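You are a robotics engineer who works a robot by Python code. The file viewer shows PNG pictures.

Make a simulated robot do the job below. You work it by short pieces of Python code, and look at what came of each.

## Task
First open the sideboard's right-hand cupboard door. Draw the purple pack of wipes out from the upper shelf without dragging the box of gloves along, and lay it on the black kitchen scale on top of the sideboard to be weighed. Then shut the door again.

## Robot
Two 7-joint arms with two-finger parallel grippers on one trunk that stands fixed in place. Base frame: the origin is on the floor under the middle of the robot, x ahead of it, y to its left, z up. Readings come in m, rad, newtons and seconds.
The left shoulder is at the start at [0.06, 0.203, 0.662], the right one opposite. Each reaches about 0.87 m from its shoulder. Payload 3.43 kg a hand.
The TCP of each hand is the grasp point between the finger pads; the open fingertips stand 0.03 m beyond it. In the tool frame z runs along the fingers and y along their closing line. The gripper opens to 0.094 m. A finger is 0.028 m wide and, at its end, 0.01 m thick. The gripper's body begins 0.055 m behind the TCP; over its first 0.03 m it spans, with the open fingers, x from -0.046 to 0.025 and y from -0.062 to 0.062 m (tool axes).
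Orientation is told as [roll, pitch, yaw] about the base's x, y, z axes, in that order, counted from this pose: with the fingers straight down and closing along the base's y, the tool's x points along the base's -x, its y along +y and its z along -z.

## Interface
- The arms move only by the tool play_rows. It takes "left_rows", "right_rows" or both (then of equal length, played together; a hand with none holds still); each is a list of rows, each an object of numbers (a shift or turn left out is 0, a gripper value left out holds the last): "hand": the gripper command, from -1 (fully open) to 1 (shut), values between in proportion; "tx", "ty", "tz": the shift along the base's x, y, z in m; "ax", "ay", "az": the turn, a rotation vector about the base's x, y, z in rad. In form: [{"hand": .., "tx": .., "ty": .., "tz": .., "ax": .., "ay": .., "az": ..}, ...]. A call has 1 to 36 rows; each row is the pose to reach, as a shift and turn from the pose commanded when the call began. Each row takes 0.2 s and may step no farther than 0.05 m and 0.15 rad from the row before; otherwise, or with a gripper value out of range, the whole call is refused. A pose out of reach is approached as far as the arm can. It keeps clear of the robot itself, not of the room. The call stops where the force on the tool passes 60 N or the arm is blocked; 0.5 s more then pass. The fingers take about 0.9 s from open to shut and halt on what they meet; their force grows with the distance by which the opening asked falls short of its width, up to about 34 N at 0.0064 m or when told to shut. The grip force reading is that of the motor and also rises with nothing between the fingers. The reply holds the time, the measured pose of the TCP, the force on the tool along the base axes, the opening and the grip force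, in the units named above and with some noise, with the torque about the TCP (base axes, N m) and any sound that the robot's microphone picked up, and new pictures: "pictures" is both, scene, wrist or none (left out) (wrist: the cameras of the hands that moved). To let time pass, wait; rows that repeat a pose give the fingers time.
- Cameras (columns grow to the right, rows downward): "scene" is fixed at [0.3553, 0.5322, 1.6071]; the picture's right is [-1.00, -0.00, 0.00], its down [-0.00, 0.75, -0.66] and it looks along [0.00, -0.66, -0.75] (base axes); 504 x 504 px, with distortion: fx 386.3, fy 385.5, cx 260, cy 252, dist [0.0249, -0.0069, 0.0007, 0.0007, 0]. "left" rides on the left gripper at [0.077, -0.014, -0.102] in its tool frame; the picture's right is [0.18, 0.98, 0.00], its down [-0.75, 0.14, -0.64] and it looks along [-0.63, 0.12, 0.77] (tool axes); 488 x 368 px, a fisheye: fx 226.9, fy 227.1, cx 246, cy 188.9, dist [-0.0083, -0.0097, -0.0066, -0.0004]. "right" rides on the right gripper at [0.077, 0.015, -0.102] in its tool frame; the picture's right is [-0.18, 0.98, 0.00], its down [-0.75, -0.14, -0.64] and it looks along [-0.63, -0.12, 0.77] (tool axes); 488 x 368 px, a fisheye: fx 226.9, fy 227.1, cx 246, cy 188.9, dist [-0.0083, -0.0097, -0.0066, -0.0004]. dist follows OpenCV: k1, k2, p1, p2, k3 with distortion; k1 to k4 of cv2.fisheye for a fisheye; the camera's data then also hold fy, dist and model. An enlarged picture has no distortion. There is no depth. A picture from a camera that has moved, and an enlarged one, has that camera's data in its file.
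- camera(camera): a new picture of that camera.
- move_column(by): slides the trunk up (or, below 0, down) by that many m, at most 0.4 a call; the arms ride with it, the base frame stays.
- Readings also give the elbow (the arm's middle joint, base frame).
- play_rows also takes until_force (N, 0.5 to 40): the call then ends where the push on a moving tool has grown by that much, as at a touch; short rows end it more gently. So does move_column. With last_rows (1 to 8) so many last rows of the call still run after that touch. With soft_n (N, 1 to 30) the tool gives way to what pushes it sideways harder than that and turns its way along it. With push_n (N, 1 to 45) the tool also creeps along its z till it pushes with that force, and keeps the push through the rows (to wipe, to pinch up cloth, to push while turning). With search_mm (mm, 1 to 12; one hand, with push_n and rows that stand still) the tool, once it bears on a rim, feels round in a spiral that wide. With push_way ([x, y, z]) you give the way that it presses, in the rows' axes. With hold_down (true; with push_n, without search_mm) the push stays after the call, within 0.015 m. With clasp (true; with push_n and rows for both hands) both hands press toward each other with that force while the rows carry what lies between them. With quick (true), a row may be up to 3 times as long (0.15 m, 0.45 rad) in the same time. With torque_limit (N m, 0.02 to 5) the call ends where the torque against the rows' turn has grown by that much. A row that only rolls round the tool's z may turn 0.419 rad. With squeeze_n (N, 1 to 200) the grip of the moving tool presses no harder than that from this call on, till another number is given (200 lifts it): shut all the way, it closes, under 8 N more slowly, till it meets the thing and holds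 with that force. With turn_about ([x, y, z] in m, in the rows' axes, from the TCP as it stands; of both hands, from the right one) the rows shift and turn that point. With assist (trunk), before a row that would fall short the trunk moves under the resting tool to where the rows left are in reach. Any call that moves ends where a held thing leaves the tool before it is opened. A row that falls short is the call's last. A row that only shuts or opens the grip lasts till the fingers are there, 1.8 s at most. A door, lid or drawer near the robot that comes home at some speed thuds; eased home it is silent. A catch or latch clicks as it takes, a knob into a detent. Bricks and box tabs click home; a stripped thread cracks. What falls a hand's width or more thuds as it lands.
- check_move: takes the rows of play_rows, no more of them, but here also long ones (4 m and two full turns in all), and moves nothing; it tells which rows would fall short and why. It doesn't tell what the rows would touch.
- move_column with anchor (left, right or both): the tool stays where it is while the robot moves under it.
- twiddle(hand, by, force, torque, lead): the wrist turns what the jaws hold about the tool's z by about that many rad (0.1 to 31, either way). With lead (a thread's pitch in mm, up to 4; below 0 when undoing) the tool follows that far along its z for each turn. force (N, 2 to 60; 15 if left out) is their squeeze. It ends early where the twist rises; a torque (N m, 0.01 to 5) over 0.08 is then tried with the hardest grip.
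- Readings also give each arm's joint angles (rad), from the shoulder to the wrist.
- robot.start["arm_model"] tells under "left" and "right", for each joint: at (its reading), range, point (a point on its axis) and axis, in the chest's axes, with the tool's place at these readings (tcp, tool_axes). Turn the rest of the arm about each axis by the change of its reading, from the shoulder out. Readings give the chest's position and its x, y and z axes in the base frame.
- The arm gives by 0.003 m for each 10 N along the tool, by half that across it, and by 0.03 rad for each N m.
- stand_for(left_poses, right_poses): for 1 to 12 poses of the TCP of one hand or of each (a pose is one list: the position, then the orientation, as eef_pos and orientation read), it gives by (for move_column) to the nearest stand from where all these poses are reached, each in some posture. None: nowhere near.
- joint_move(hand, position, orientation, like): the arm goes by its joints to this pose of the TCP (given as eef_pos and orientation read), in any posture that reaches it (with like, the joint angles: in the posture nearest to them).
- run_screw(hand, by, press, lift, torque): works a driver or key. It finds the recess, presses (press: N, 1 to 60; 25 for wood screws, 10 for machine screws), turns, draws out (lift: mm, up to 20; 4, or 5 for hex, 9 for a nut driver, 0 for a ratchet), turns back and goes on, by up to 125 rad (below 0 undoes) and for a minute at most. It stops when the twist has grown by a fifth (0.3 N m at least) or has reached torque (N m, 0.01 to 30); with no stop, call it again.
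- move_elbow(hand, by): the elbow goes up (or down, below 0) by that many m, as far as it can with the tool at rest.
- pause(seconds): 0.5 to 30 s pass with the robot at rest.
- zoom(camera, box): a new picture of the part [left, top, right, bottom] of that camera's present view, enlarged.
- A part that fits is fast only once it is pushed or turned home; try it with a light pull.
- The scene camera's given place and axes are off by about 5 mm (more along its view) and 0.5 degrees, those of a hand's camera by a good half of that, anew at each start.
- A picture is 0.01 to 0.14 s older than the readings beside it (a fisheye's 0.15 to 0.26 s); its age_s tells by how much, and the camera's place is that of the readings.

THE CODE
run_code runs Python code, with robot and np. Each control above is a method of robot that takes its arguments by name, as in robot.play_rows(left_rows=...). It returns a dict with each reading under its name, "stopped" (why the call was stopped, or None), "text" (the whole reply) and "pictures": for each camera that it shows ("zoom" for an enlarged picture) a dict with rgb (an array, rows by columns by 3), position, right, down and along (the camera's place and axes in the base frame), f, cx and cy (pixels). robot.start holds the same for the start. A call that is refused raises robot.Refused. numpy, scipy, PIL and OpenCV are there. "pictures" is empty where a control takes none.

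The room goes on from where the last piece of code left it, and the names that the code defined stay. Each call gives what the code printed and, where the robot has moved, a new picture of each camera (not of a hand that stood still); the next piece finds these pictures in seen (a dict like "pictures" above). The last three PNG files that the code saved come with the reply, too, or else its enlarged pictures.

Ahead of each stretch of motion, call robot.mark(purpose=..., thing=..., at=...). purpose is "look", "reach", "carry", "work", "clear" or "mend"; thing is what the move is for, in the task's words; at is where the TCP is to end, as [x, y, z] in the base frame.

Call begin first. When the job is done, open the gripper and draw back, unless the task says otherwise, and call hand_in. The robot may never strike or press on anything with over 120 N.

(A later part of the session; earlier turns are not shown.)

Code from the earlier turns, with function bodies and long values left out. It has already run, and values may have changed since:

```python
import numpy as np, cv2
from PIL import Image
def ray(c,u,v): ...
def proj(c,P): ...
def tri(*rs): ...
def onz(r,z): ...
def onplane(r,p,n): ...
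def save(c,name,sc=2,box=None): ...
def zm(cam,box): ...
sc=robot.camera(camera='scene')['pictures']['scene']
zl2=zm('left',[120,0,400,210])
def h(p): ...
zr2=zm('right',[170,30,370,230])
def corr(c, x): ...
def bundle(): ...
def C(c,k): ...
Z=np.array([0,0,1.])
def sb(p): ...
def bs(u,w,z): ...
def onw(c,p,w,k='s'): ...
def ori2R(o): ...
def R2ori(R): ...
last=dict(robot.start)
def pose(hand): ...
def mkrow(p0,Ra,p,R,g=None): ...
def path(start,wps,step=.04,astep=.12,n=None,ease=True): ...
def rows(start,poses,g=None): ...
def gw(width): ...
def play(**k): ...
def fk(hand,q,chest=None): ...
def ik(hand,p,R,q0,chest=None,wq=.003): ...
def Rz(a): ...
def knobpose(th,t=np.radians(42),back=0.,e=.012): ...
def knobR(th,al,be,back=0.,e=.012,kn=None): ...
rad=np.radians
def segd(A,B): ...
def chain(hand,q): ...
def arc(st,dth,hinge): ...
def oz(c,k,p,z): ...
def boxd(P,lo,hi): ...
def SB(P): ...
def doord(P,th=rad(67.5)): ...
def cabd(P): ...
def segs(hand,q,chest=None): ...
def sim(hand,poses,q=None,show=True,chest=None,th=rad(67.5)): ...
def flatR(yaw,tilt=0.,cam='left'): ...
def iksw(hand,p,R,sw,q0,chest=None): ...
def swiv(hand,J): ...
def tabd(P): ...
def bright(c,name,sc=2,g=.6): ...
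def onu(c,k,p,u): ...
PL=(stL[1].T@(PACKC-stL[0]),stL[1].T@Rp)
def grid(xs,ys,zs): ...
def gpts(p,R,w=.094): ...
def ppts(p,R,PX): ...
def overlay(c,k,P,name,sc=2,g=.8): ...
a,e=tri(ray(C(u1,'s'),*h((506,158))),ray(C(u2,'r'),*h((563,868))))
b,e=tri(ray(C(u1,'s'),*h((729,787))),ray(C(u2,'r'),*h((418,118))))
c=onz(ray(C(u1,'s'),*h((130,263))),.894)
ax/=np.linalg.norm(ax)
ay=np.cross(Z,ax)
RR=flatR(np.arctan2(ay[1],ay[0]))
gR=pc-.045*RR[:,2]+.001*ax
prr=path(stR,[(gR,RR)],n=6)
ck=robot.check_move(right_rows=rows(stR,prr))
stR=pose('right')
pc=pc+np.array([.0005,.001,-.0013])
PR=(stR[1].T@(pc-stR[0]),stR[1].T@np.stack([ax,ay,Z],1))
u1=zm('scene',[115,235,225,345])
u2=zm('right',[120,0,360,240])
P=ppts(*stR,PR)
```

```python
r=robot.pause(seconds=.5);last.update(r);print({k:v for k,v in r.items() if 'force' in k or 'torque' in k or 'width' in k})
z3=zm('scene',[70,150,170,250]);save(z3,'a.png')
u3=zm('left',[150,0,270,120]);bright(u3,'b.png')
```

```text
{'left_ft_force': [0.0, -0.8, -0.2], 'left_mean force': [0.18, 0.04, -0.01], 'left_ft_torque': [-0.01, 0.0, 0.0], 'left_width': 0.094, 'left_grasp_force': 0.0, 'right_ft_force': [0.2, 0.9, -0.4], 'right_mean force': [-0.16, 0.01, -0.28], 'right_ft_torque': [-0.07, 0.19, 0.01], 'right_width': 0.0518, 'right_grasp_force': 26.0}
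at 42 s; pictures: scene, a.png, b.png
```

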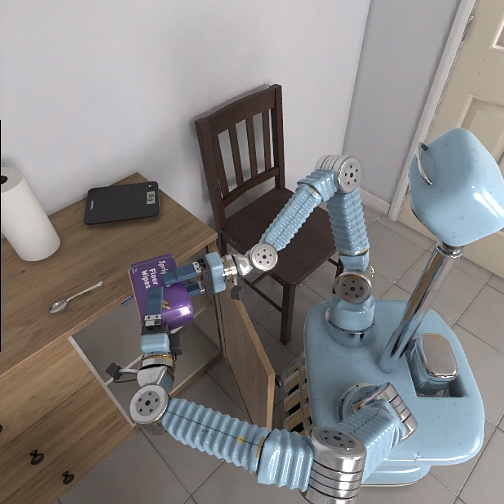

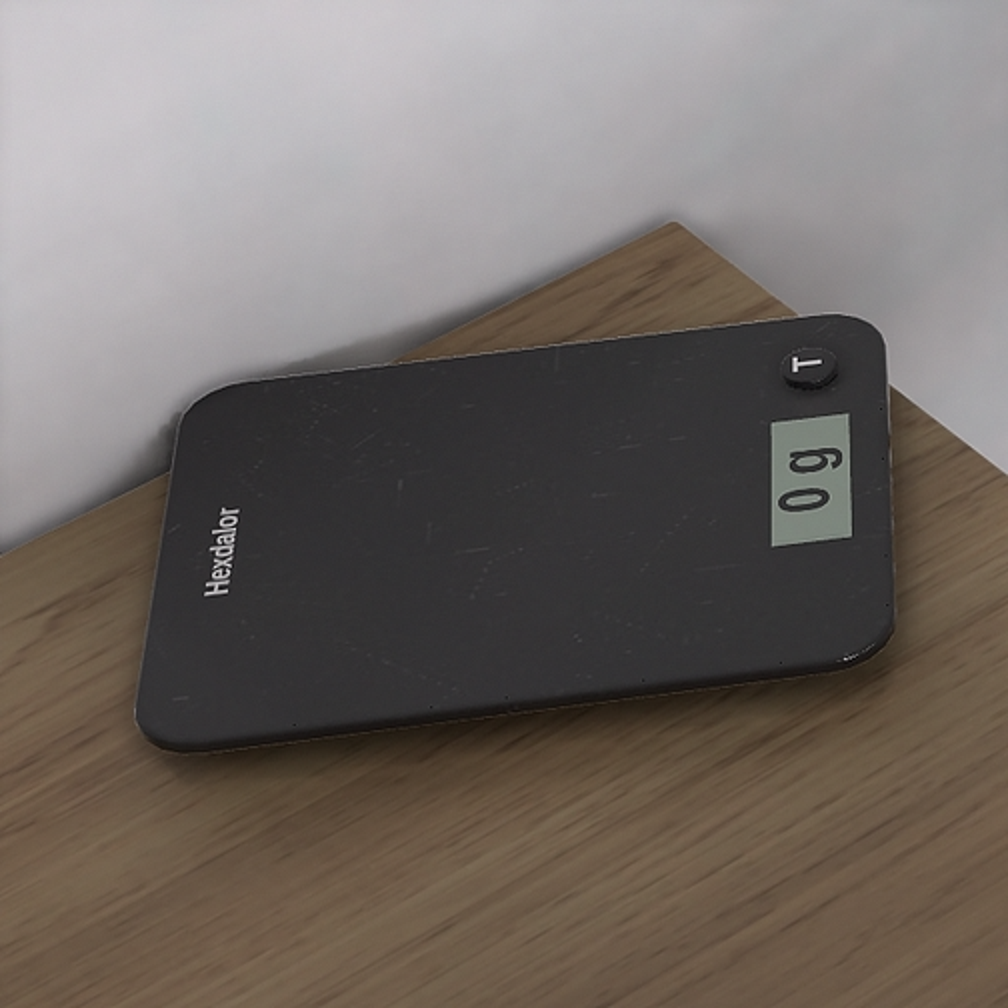

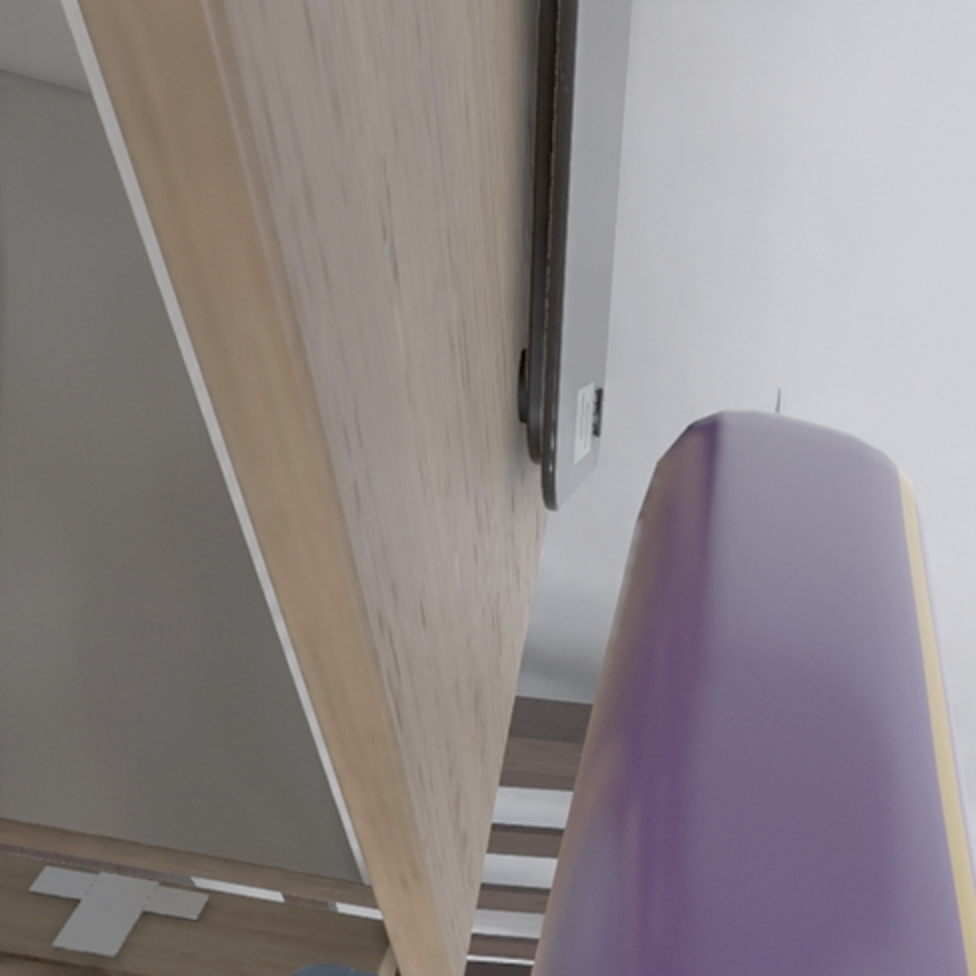

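```python
for ps,pl_ in (((852,538),(573,464)),((849,413),(589,453)),((771,423),(595,383)),((772,547),(579,390))):
    print(tri(ray(C(z3,'s'),*h(ps)),ray(C(u3,'l'),*h(pl_))))
print('T',tri(ray(C(z3,'s'),*h((808,366))),ray(C(u3,'l'),*h((601,413)))))
cs=np.array([onz(ray(C(z3,'s'),*h(p)),.8195) for p in[(181,390),(884,308),(896,657),(130,752)]]);print(cs,cs.mean(0),np.degrees(np.arctan2(*(cs[0]-cs[1])[[1,0]])),np.degrees(np.arctan2(*(cs[3]-cs[2])[[1,0]])))
YS=rad(10);fw=np.array([np.cos(YS),np.sin(YS),0]);lf=np.cross(Z,fw)
SCC=cs.mean(0)+.008*fw+.002*lf
Rf=flatR(YS);pf=SCC+.0275*Z-Rf@PR[0];print('rest w min',SB(ppts(pf,Rf,PR))[:,1].min())
TILT=rad(24);Rs=flatR(YS,TILT)
ctd=SCC+.012*fw+.047*Z
hov=(ctd+.012*Z-Rs@PR[0],Rs)
print('tilted w min',SB(ppts(*hov,PR))[:,1].min(),ppts(*hov,PR)[:,2].min())
stR=pose('right');zl_=pose('left')[1][:,2]
prr=path(stR,[(stR[0]-.10*np.array([-.3,.95,0])+.003*Z,flatR(rad(20))),(hov[0]+np.array([-.03,.06,.015]),flatR(rad(12),rad(20))),hov],step=.036)
Q=sim('right',prr)
print(robot.check_move(right_rows=rows(stR,prr+[(hov[0]-.02*Z,flatR(YS,rad(36))),(hov[0]-.02*Z-.05*fw,flatR(YS,rad(42)))]))['text'])
```

```text
(array([ 0.6797, -0.3756,  0.8187]), [0.0003, 0.0003])
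(array([ 0.6908, -0.4349,  0.8191]), [0.001, 0.001])
(array([ 0.7145, -0.4292,  0.8196]), [0.0007, 0.0007])
(array([ 0.703 , -0.3704,  0.8195]), [0.0004, 0.0004])
T (array([ 0.708 , -0.4565,  0.8207]), [0.0005, 0.0005])
[[ 0.9058 -0.4448  0.8195]
 [ 0.6901 -0.4882  0.8195]
 [ 0.6569 -0.3214  0.8195]
 [ 0.8714 -0.2797  0.8195]] [ 0.7811 -0.3835  0.8195] 11.38453590929144 10.999124045500038
rest w min -0.41455895428050327
tilted w min -0.4190598336235426 0.8301051859329331
[0.223 0.13  0.893] [ 0.39  0.16  1.01  2.11  0.51 -0.58  0.71] 0.0 elb [ 0.14 -0.32  0.98] door {'up': 0.363, 'fore': 0.132, 'hand': 0.115, 'cam': 0.129} cab 0.178
[0.211 0.108 0.894] [ 0.47  0.12  1.02  2.12  0.4  -0.53  0.82] 0.0 elb [ 0.13 -0.32  0.98] door {'up': 0.369, 'fore': 0.134, 'hand': 0.115, 'cam': 0.13} cab 0.16
[0.195 0.078 0.895] [ 0.58  0.08  1.02  2.11  0.23 -0.47  0.98] 0.0 elb [ 0.12 -0.32  0.98] door {'up': 0.373, 'fore': 0.135, 'hand': 0.116, 'cam': 0.13} cab 0.138
[0.182 0.048 0.896] [ 0.66  0.06  1.01  2.08  0.07 -0.42  1.13] 0.0 elb [ 0.11 -0.32  0.98] door {'up': 0.375, 'fore': 0.137, 'hand': 0.117, 'cam': 0.132} cab 0.12
[0.172 0.016 0.897] [ 0.72  0.05  1.    2.02 -0.03 -0.32  1.22] 0.0 elb [ 0.11 -0.32  0.98] door {'up': 0.376, 'fore': 0.145, 'hand': 0.124, 'cam': 0.139} cab 0.108
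[ 0.165 -0.016  0.9  ] [ 0.76  0.09  1.    1.94 -0.08 -0.22  1.24] 0.0 elb [ 0.12 -0.33  0.98] door {'up': 0.374, 'fore': 0.152, 'hand': 0.131, 'cam': 0.147} cab 0.105
[ 0.159 -0.049  0.902] [ 0.74  0.13  0.94  1.84 -0.08 -0.11  1.2 ] 0.0 elb [ 0.13 -0.34  0.97] door {'up': 0.371, 'fore': 0.159, 'hand': 0.14, 'cam': 0.156} cab 0.109
[ 0.156 -0.083  0.905] [ 0.65  0.18  0.83  1.72 -0.09 -0.01  1.18] 0.0 elb [ 0.14 -0.34  0.97] door {'up': 0.366, 'fore': 0.166, 'hand': 0.148, 'cam': 0.166} cab 0.114
[ 0.152 -0.118  0.907] [ 0.57  0.23  0.73  1.59 -0.13  0.1   1.2 ] 0.0 elb [ 0.16 -0.35  0.96] door {'up': 0.358, 'fore': 0.176, 'hand': 0.16, 'cam': 0.176} cab 0.119
[ 0.148 -0.152  0.909] [ 0.52  0.29  0.66  1.45 -0.17  0.22  1.21] 0.0 elb [ 0.18 -0.35  0.95] door {'up': 0.348, 'fore': 0.19, 'hand': 0.177, 'cam': 0.186} cab 0.123
[ 0.143 -0.185  0.91 ] [ 0.49  0.37  0.62  1.3  -0.21  0.34  1.21] 0.0 elb [ 0.2  -0.36  0.94] door {'up': 0.334, 'fore': 0.203, 'hand': 0.198, 'cam': 0.196} cab 0.127
[ 0.135 -0.217  0.911] [ 0.46  0.44  0.59  1.13 -0.24  0.46  1.2 ] 0.0 elb [ 0.23 -0.36  0.92] door {'up': 0.315, 'fore': 0.213, 'hand': 0.22, 'cam': 0.208} cab 0.129
[ 0.126 -0.249  0.906] [ 0.44  0.53  0.58  0.96 -0.26  0.58  1.17] 0.0 elb [ 0.25 -0.36  0.9 ] door {'up': 0.291, 'fore': 0.214, 'hand': 0.239, 'cam': 0.219} cab 0.127
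[ 0.118 -0.272  0.899] [ 0.43  0.6   0.57  0.82 -0.27  0.66  1.14] 0.0 elb [ 0.27 -0.36  0.89] door {'up': 0.269, 'fore': 0.21, 'hand': 0.252, 'cam': 0.226} cab 0.121
[ 0.114 -0.283  0.896] [ 0.42  0.64  0.56  0.75 -0.27  0.71  1.12] 0.0 elb [ 0.28 -0.36  0.88] door {'up': 0.257, 'fore': 0.206, 'hand': 0.258, 'cam': 0.23} cab 0.118
every row is in reach
at 42 s; pictures: scene
```

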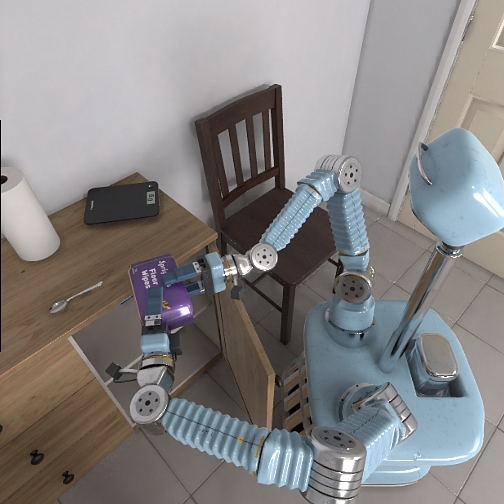

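```python
YS=rad(10.5);fw=np.array([np.cos(YS),np.sin(YS),0]);lf=np.cross(Z,fw)
SC0=cs.mean(0);SCC=SC0+.006*fw+.004*lf
Rs=flatR(YS,TILT)
ctd=SCC+.012*fw+.047*Z
hov=(ctd+.010*Z-Rs@PR[0],Rs)
prr=path(stR,[(stR[0]-.10*np.array([-.3,.95,0])+.003*Z,flatR(rad(20))),(hov[0]+np.array([-.03,.06,.015]),flatR(rad(12),rad(20))),hov],step=.036)
robot.mark(purpose='carry',thing='purple pack of wipes',at=(hov[0]-.013*Z).tolist())
r=play(right_rows=rows(stR,prr))
print(hov[0])
z5=zm('scene',[70,140,190,260]);overlay(z5,'s',ppts(*pose('right'),PR)[:6],'a.png')
u3=zm('left',[170,0,280,110]);bright(u3,'b.png')
```

```text
clock: 45.7
left_eef_pos: [0.5709, 0.0716, 0.8949]
left_orientation: [1.575, 0.008, -3.013]
left_ft_force: [0.0, -0.1, 0.3]
left_ft_torque: [-0.02, 0.02, -0.02]
left_width: 0.094
left_grasp_force: 0.0
left_joint angles: [0.529, 0.511, 0.817, 1.461, -2.208, -1.073, -0.152]
left_elbow: [0.2356, 0.3669, 0.9079]
right_eef_pos: [0.7562, -0.3854, 0.8955]
right_orientation: [1.156, 0.006, -1.387]
right_ft_force: [-0.4, -0.4, -4.3]
right_ft_torque: [-0.04, 0.14, -0.01]
right_width: 0.0518
right_grasp_force: 26.1
right_joint angles: [0.412, 0.607, 0.529, 0.777, -0.211, 0.693, 1.093]
right_elbow: [0.2674, -0.3595, 0.8868]
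right joints allow a turn about the tool's z of: [2.094, -4.363]
trunk travel left (down, up): [-0.217, 0.033]
chest position: [0.0017, -0.0002, 0.6614]
chest axes: [[1.0, 0.0, -0.0034], [0.0, 1.0, 0.0005], [0.0034, -0.0005, 1.0]]
[ 0.7576 -0.3854  0.8938]
at 46 s; pictures: scene, right, a.png, b.png
```

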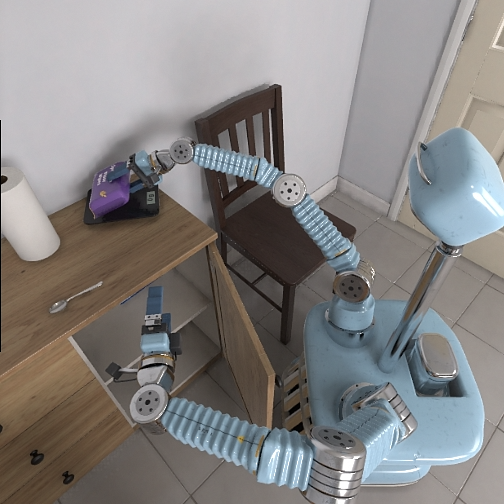

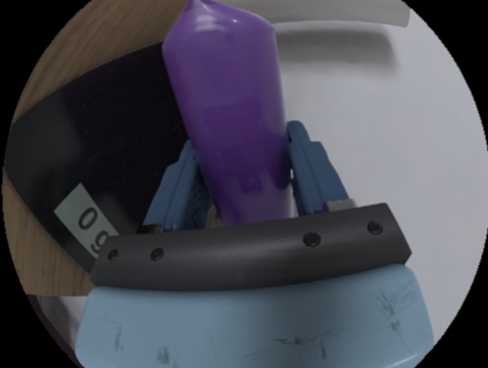

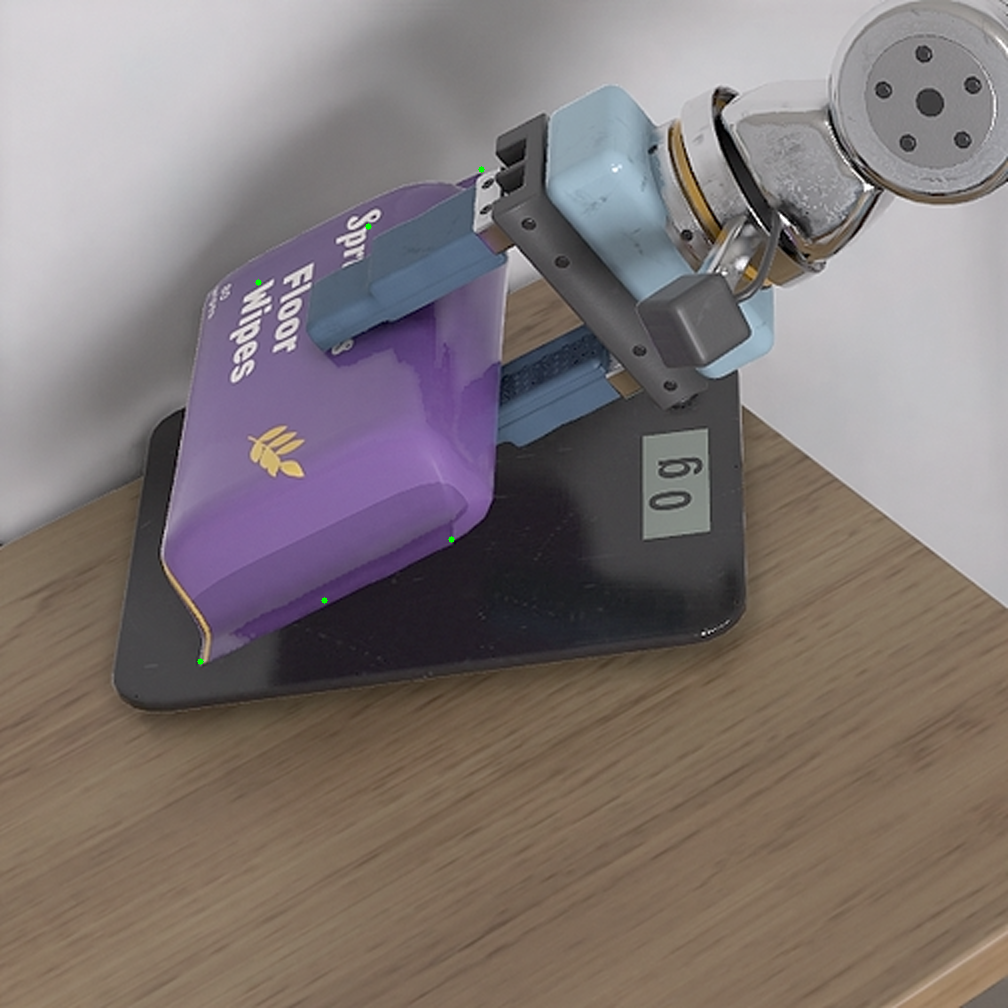

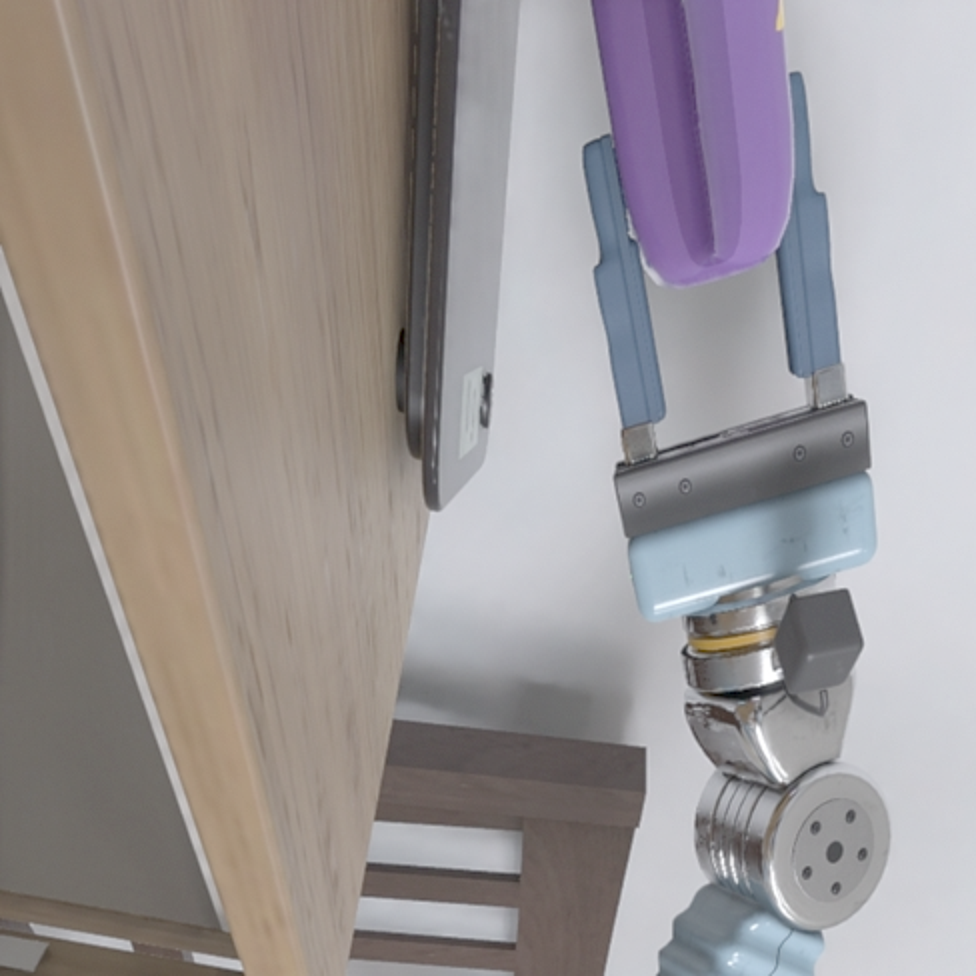

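```python
r=play(right_rows=[{'tz':-z} for z in(.004,.008,.011,.013,.0145,.016,.0175,.019,.0205,.022)],until_force=2)
z5=zm('scene',[70,140,190,260]);save(z5,'a.png')
u3=zm('left',[170,0,280,110]);bright(u3,'b.png')
```

```text
clock: 48.0
left_eef_pos: [0.5709, 0.0716, 0.8949]
left_orientation: [1.575, 0.008, -3.013]
left_ft_force: [-0.5, 0.3, -0.4]
left_ft_torque: [0.01, 0.03, 0.02]
left_width: 0.094
left_grasp_force: 0.0
left_joint angles: [0.529, 0.511, 0.817, 1.461, -2.208, -1.073, -0.152]
left_elbow: [0.2356, 0.3669, 0.9079]
right_eef_pos: [0.7565, -0.3858, 0.8739]
right_orientation: [1.156, 0.005, -1.387]
right_ft_force: [-0.9, 0.2, -3.8]
right_ft_torque: [-0.03, 0.16, 0.04]
right_width: 0.0518
right_grasp_force: 26.3
right_joint angles: [0.456, 0.588, 0.539, 0.885, -0.19, 0.611, 1.077]
right_elbow: [0.2628, -0.3666, 0.8887]
right joints allow a turn about the tool's z of: [2.269, -4.363]
trunk travel left (down, up): [-0.217, 0.033]
chest position: [0.0017, -0.0003, 0.6614]
chest axes: [[1.0, 0.0, -0.0034], [0.0, 1.0, 0.0006], [0.0034, -0.0006, 1.0]]
at 48 s; pictures: scene, right, a.png, b.png
```

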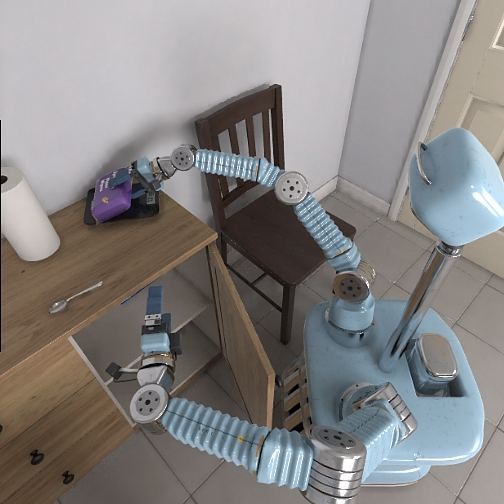

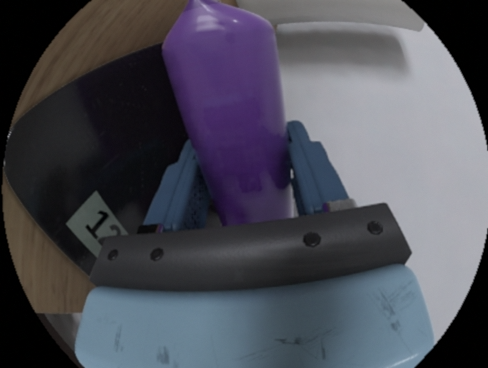

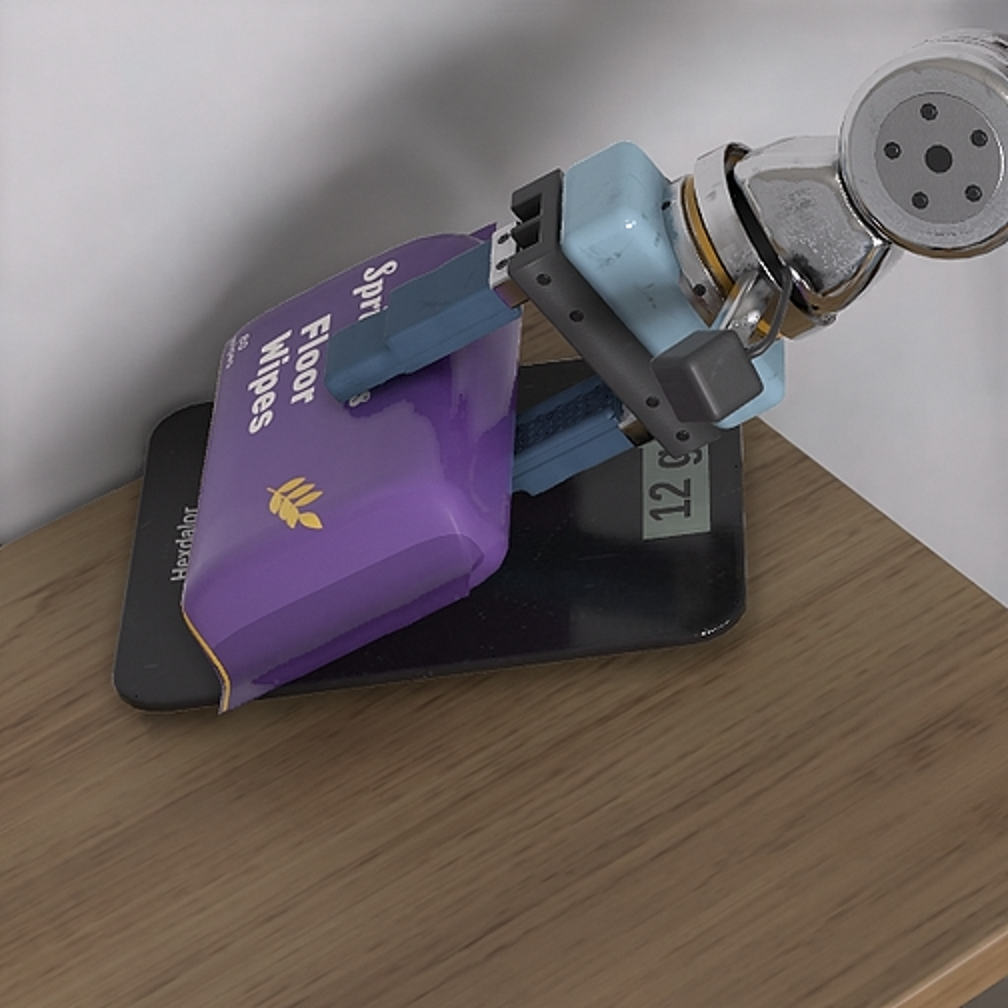

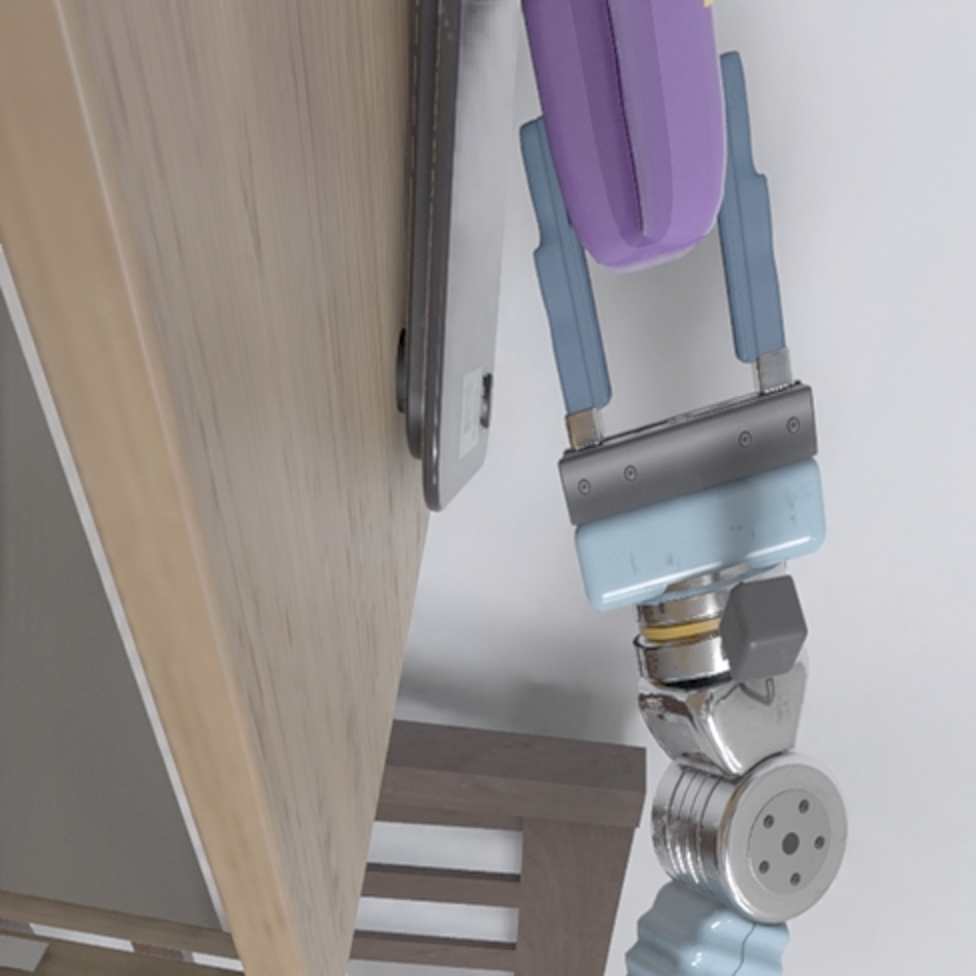

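```python
stR=pose('right')
def lowtip(w): return np.array([0,-w/2-.010,.03])
T0=stR[0]+stR[1]@lowtip(.052);print(T0)
ZS=.8195
def rel(w,t,b,hh):
    R=flatR(YS,rad(t));tp=T0-b*fw;tp[2]=ZS+hh
    return tp-R@lowtip(w),R
seq=[(.057,24.5,0,.008),(.064,26,0,.006),(.072,29,.001,.005),(.080,32,.003,.0045),(.086,35,.007,.004),(.086,37,.013,.0035),(.086,38,.019,.0035),(.086,38,.024,.0035)]
prr=[rel(*s) for s in seq]
ck=robot.check_move(right_rows=rows(stR,prr));print(ck['text']);Q=sim('right',prr)
if 'short' not in ck['text']:
    robot.mark(purpose='carry',thing='purple pack of wipes',at=rel(.086,38,.06,.0035)[0].tolist())
    r=play(right_rows=rows(stR,prr,[gw(s[0]) for s in seq]))
    p,R=pose('right');print('tip',p+R@lowtip(r['right_width']))
    z5=zm('scene',[70,140,190,260]);overlay(z5,'s',ppts(SCC+.0275*Z-flatR(YS)@PR[0],flatR(YS),PR)[:6],'a.png')
    u3=zm('left',[170,0,280,110]);bright(u3,'b.png')
```

```text
[ 0.7692 -0.3832  0.8289]
right hand would fall short: row 6, 7, 8 (row 6: the arm is stretched; short by 0.003 m and 0.07 rad; no clear posture reaches the last pose from here; it does with the tool turned by [0.087, -0.506, 0.0] rad about the base axes; with assist the robot looks for a place from which the rows are in reach)
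[ 0.113 -0.28   0.875] [ 0.44  0.61  0.52  0.85 -0.2   0.64  1.09] 0.0 elb [ 0.27 -0.37  0.88] door {'up': 0.268, 'fore': 0.203, 'hand': 0.244, 'cam': 0.214} cab 0.098
[ 0.116 -0.282  0.876] [ 0.4   0.63  0.5   0.78 -0.22  0.7   1.1 ] 0.0 elb [ 0.28 -0.36  0.88] door {'up': 0.257, 'fore': 0.2, 'hand': 0.249, 'cam': 0.219} cab 0.101
[ 0.119 -0.284  0.879] [ 0.34  0.69  0.47  0.62 -0.26  0.83  1.12] 0.0 elb [ 0.3  -0.35  0.87] door {'up': 0.232, 'fore': 0.19, 'hand': 0.258, 'cam': 0.229} cab 0.106
[ 0.121 -0.286  0.882] [ 0.25  0.8   0.43  0.35 -0.3   1.02  1.11] 0.0 elb [ 0.33 -0.32  0.85] door {'up': 0.19, 'fore': 0.165, 'hand': 0.267, 'cam': 0.238} cab 0.111
[ 0.122 -0.286  0.884] [ 0.2   0.86  0.41  0.22 -0.33  1.12  1.11] 0.007 elb [ 0.34 -0.31  0.84] door {'up': 0.171, 'fore': 0.15, 'hand': 0.267, 'cam': 0.238} cab 0.112
[ 0.119 -0.284  0.883] [ 0.2   0.85  0.4   0.22 -0.34  1.15  1.12] 0.009 elb [ 0.34 -0.31  0.84] door {'up': 0.172, 'fore': 0.152, 'hand': 0.266, 'cam': 0.237} cab 0.112
[ 0.115 -0.281  0.883] [ 0.2   0.84  0.4   0.22 -0.34  1.17  1.12] 0.008 elb [ 0.34 -0.31  0.84] door {'up': 0.174, 'fore': 0.154, 'hand': 0.266, 'cam': 0.237} cab 0.113
[ 0.11  -0.278  0.883] [ 0.2   0.84  0.4   0.22 -0.34  1.19  1.12] 0.006 elb [ 0.34 -0.31  0.84] door {'up': 0.175, 'fore': 0.157, 'hand': 0.266, 'cam': 0.236} cab 0.114
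at 48 s; pictures: scene
```

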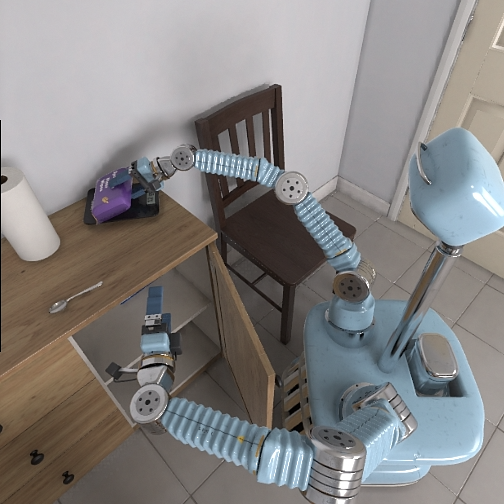

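```python
seq=[(.057,24.5,0,.008),(.064,26,0,.006),(.070,28,.001,.005),(.075,30,.003,.0045),(.075,31.5,.007,.004),(.075,32.7,.012,.0035),(.075,34,.018,.0035)]
prr=[rel(*s) for s in seq]
ck=robot.check_move(right_rows=rows(stR,prr));print(ck['text']);Q=sim('right',prr)
if 'short' not in ck['text'] and min(q[3] for q in Q)>.38:
    robot.mark(purpose='carry',thing='purple pack of wipes',at=rel(.08,38,.06,.0035)[0].tolist())
    r=play(right_rows=rows(stR,prr,[gw(s[0]) for s in seq]))
    p,R=pose('right');print('tip',p+R@lowtip(r['right_width']))
    z5=zm('scene',[70,140,190,260]);overlay(z5,'s',ppts(SCC+.0275*Z-flatR(YS)@PR[0],flatR(YS),PR)[:6],'a.png')
    u3=zm('left',[170,0,280,110]);bright(u3,'b.png')
```

```text
every row is in reach
[ 0.113 -0.28   0.875] [ 0.44  0.61  0.52  0.85 -0.2   0.64  1.09] 0.0 elb [ 0.27 -0.37  0.88] door {'up': 0.268, 'fore': 0.203, 'hand': 0.244, 'cam': 0.214} cab 0.098
[ 0.116 -0.282  0.876] [ 0.4   0.63  0.5   0.78 -0.22  0.7   1.1 ] 0.0 elb [ 0.28 -0.36  0.88] door {'up': 0.257, 'fore': 0.2, 'hand': 0.249, 'cam': 0.219} cab 0.101
[ 0.118 -0.283  0.878] [ 0.36  0.67  0.48  0.68 -0.25  0.79  1.11] 0.0 elb [ 0.29 -0.35  0.87] door {'up': 0.242, 'fore': 0.195, 'hand': 0.255, 'cam': 0.226} cab 0.104
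[ 0.118 -0.284  0.88 ] [ 0.32  0.71  0.46  0.57 -0.27  0.88  1.12] 0.0 elb [ 0.3  -0.34  0.87] door {'up': 0.225, 'fore': 0.188, 'hand': 0.26, 'cam': 0.231} cab 0.108
[ 0.116 -0.282  0.88 ] [ 0.3   0.72  0.45  0.53 -0.28  0.93  1.13] 0.0 elb [ 0.31 -0.34  0.86] door {'up': 0.22, 'fore': 0.185, 'hand': 0.262, 'cam': 0.232} cab 0.108
[ 0.113 -0.28   0.879] [ 0.3   0.72  0.44  0.52 -0.29  0.96  1.13] 0.0 elb [ 0.31 -0.34  0.86] door {'up': 0.22, 'fore': 0.186, 'hand': 0.262, 'cam': 0.232} cab 0.109
[ 0.109 -0.277  0.879] [ 0.29  0.72  0.43  0.52 -0.29  0.99  1.14] 0.0 elb [ 0.3  -0.34  0.87] door {'up': 0.221, 'fore': 0.188, 'hand': 0.262, 'cam': 0.231} cab 0.11
clock: 49.9
left_eef_pos: [0.5707, 0.0718, 0.895]
left_orientation: [1.575, 0.008, -3.013]
left_ft_force: [-0.5, -0.8, 0.1]
left_ft_torque: [0.02, -0.02, 0.0]
left_width: 0.094
left_grasp_force: 0.1
left_joint angles: [0.529, 0.511, 0.817, 1.461, -2.21, -1.073, -0.152]
left_elbow: [0.2356, 0.3669, 0.9079]
right_eef_pos: [0.7538, -0.3851, 0.881]
right_orientation: [0.982, -0.001, -1.389]
right_ft_force: [-0.4, -0.5, -1.4]
right_ft_torque: [-0.02, 0.05, 0.01]
right_width: 0.0754
right_grasp_force: 1.0
right_joint angles: [0.293, 0.703, 0.429, 0.534, -0.288, 0.972, 1.138]
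right_elbow: [0.3003, -0.3416, 0.8676]
right joints allow a turn about the tool's z of: [1.92, -4.189]
trunk travel left (down, up): [-0.217, 0.033]
chest position: [0.0015, -0.0001, 0.6614]
chest axes: [[1.0, 0.0, -0.0031], [0.0, 1.0, 0.0004], [0.0031, -0.0004, 1.0]]
tip [ 0.7523 -0.3854  0.8247]
at 50 s; pictures: scene, right, a.png, b.png
```

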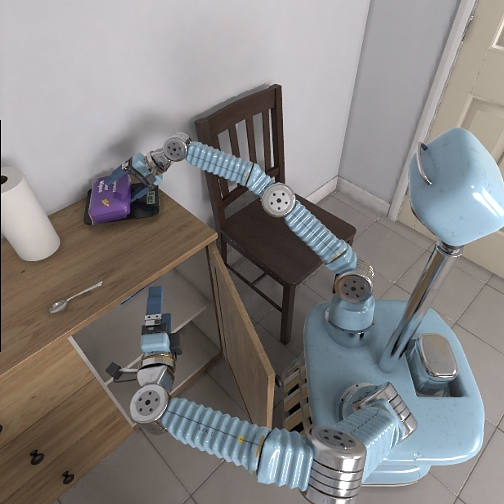

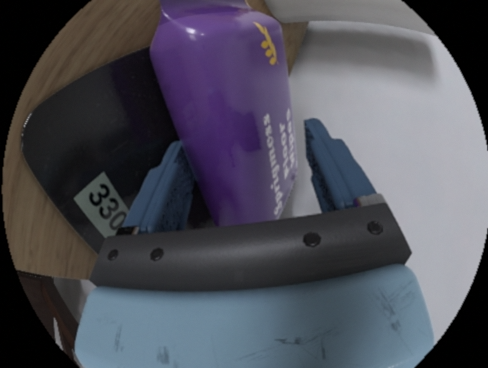

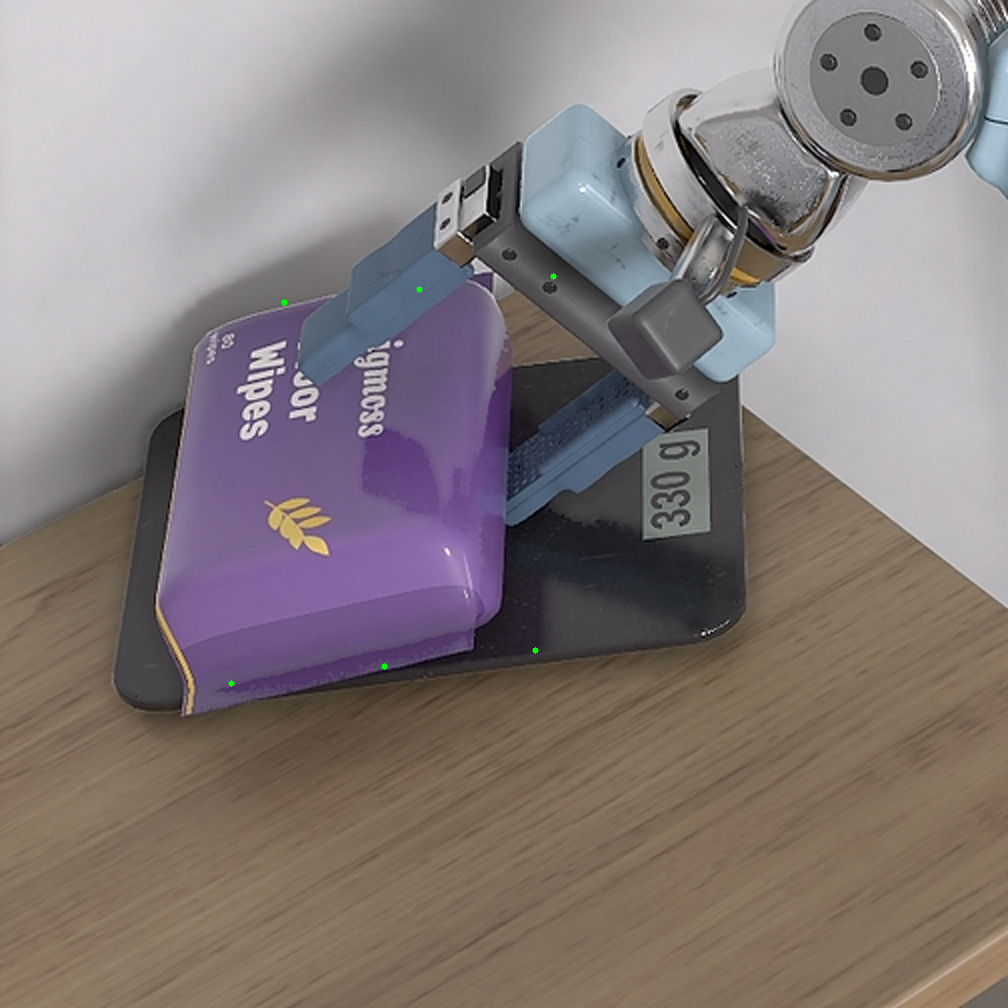

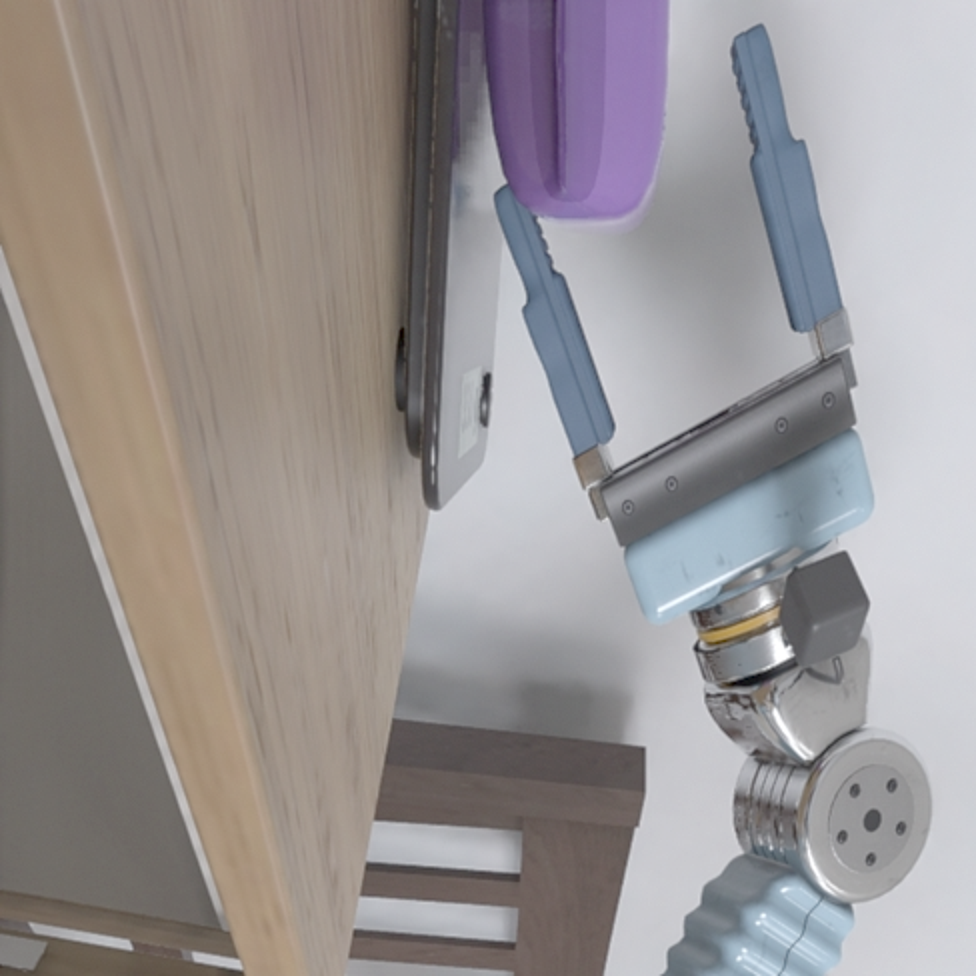

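```python
print('baseboard foot',[oz(zr2,'r',p,0) for p in[(37,598),(178,678)]],[oz(zl2,'l',p,0) for p in[(36,580),(110,650)]],oz(sc,'s',(672,388),0))
zw=zm('scene',[290,160,370,240]);save(zw,'a.png')
z6=zm('scene',[75,160,145,230]);bright(z6,'b.png',g=.8)
u4=zm('right',[180,0,420,240]);bright(u4,'c.png',g=.8)
a=onz(ray(C(z5,'s'),*h((182,716))),.842);b=onz(ray(C(z5,'s'),*h((473,650))),.854);c=onz(ray(C(z5,'s'),*h((492,272))),.854)
print(a,b,c,np.linalg.norm(a-b),np.linalg.norm(c-b),'far corner',sb(a+c-b),'centre',((a+c)/2-SC0)@fw,((a+c)/2-SC0)@lf)
```

```text
baseboard foot [array([-0.2192, -0.3855,  0.    ]), array([ 0.0041, -0.3904,  0.    ])] [array([-0.211 , -0.3936,  0.    ]), array([-0.0326, -0.399 ,  0.    ])] [-1.2501 -0.3783  0.    ]
[ 0.8314 -0.2541  0.842 ] [ 0.7349 -0.2743  0.854 ] [ 0.7766 -0.4852  0.854 ] 0.09926680247767314 0.215031940328951 far corner [ 0.1381 -0.418   0.842 ] centre 0.025076402765295002 0.009487149773158093
at 50 s; pictures: a.png, b.png, c.png
```

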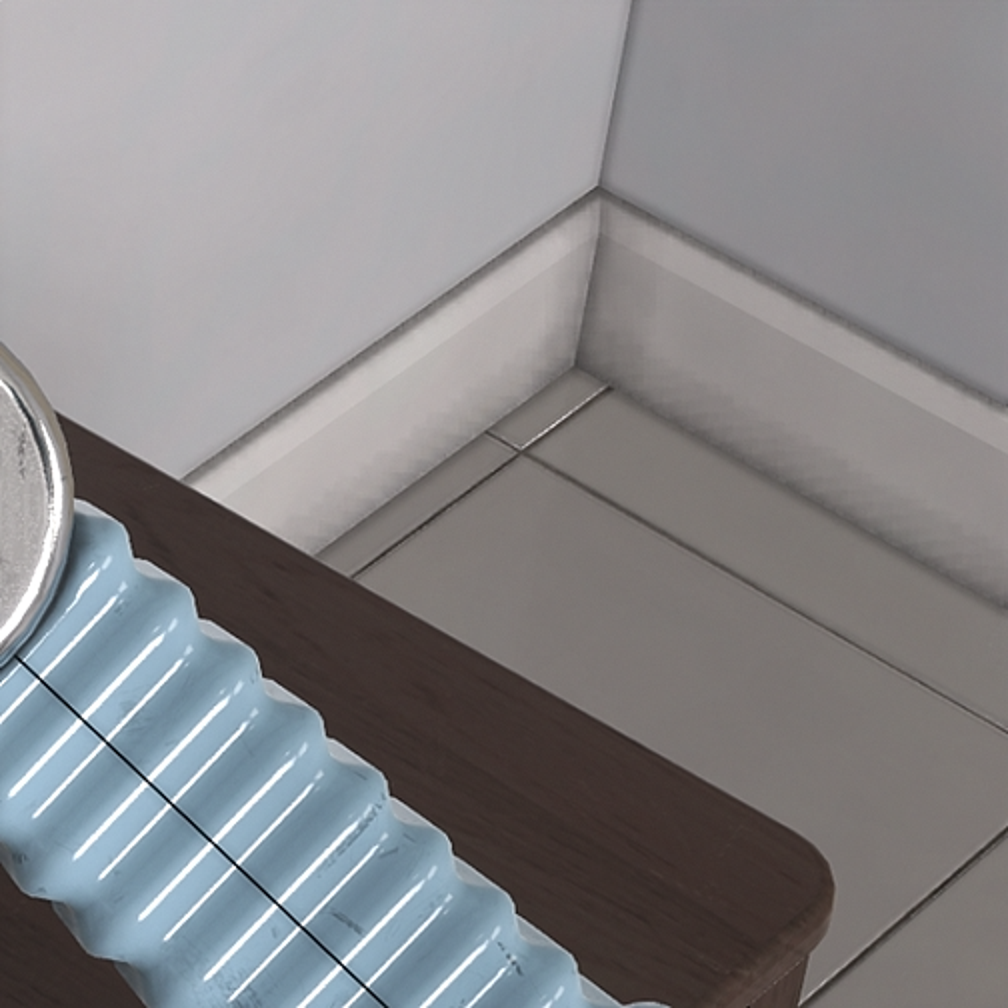

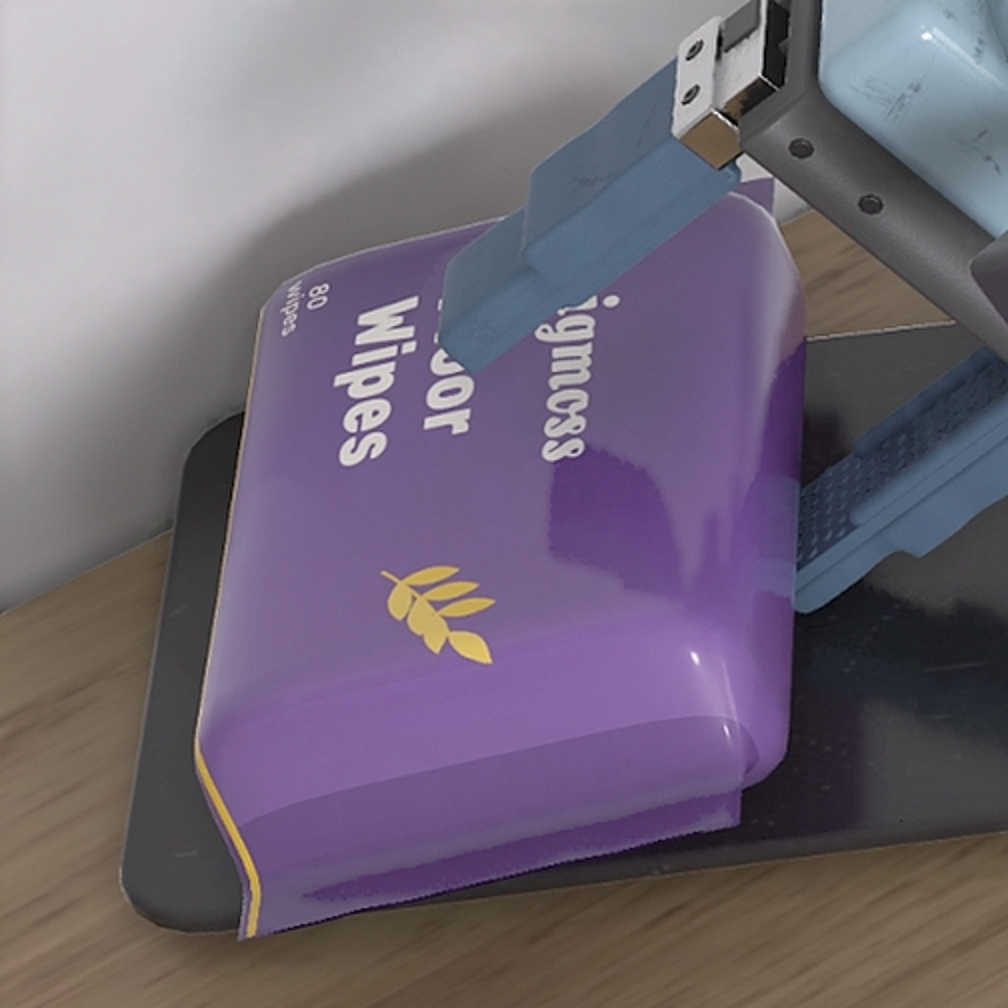

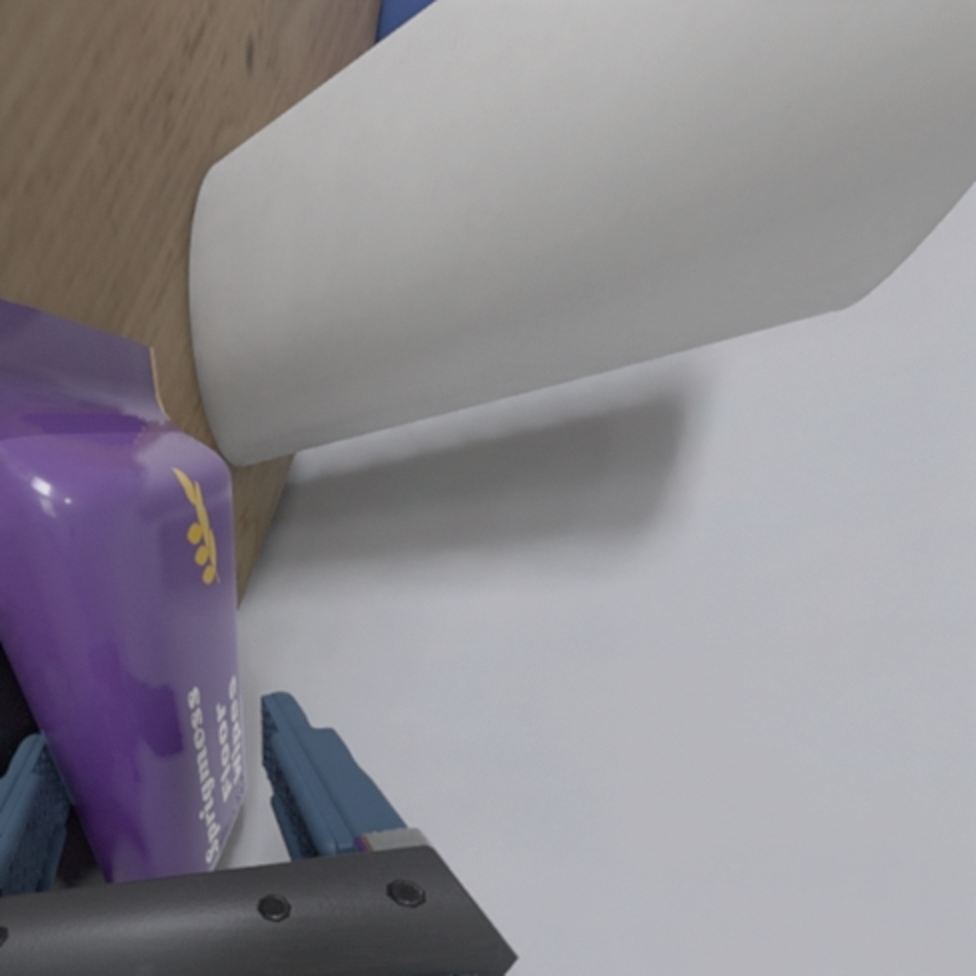

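```python
print('baseboard',oz(zw,'s',(578,366),0),oz(zw,'s',(315,555),0),'tile',oz(zw,'s',(520,450),0))
cmd=prr[-1]
seq=[(.075,34.6,.021,.002),(.075,35.3,.025,.002),(.075,36,.029,.002),(.075,37,.035,.003),(.075,38,.047,.012),(.075,39,.065,.03),(.075,40,.08,.04)]
prr=[rel(*s) for s in seq]
ck=robot.check_move(right_rows=rows(cmd,prr));print(ck['text'])
if 'short' not in ck['text']:
    robot.mark(purpose='clear',thing='purple pack of wipes',at=prr[-1][0].tolist())
    r=play(right_rows=rows(cmd,prr))
    z5=zm('scene',[70,140,190,260]);save(z5,'a.png')
    u3=zm('left',[150,0,330,180]);bright(u3,'b.png')
    w6=zm('scene',[200,320,340,460]);save(w6,'c.png')
```

```text
baseboard [-1.2892 -0.4078  0.    ] [-1.0765 -0.4089  0.    ] tile [-1.214  -0.3871  0.    ]
every row is in reach
clock: 51.7
left_eef_pos: [0.5709, 0.0719, 0.8948]
left_orientation: [1.575, 0.008, -3.013]
left_ft_force: [0.4, 0.1, -0.5]
left_ft_torque: [-0.01, -0.01, -0.03]
left_width: 0.094
left_grasp_force: 0.1
left_joint angles: [0.529, 0.513, 0.817, 1.461, -2.21, -1.073, -0.15]
left_elbow: [0.2365, 0.369, 0.9083]
right_eef_pos: [0.6987, -0.3962, 0.9152]
right_orientation: [0.879, -0.002, -1.387]
right_ft_force: [-0.1, 0.5, -0.2]
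right_ft_torque: [0.0, 0.0, 0.01]
right_width: 0.0752
right_grasp_force: 0.0
right_joint angles: [0.291, 0.592, 0.403, 0.543, -0.288, 1.164, 1.161]
right_elbow: [0.2733, -0.3426, 0.8947]
right joints allow a turn about the tool's z of: [1.92, -4.189]
trunk travel left (down, up): [-0.217, 0.033]
chest position: [0.0015, -0.0001, 0.6614]
chest axes: [[1.0, 0.0001, -0.003], [-0.0001, 1.0, 0.0003], [0.003, -0.0003, 1.0]]
at 52 s; pictures: scene, right, a.png, b.png, c.png
```

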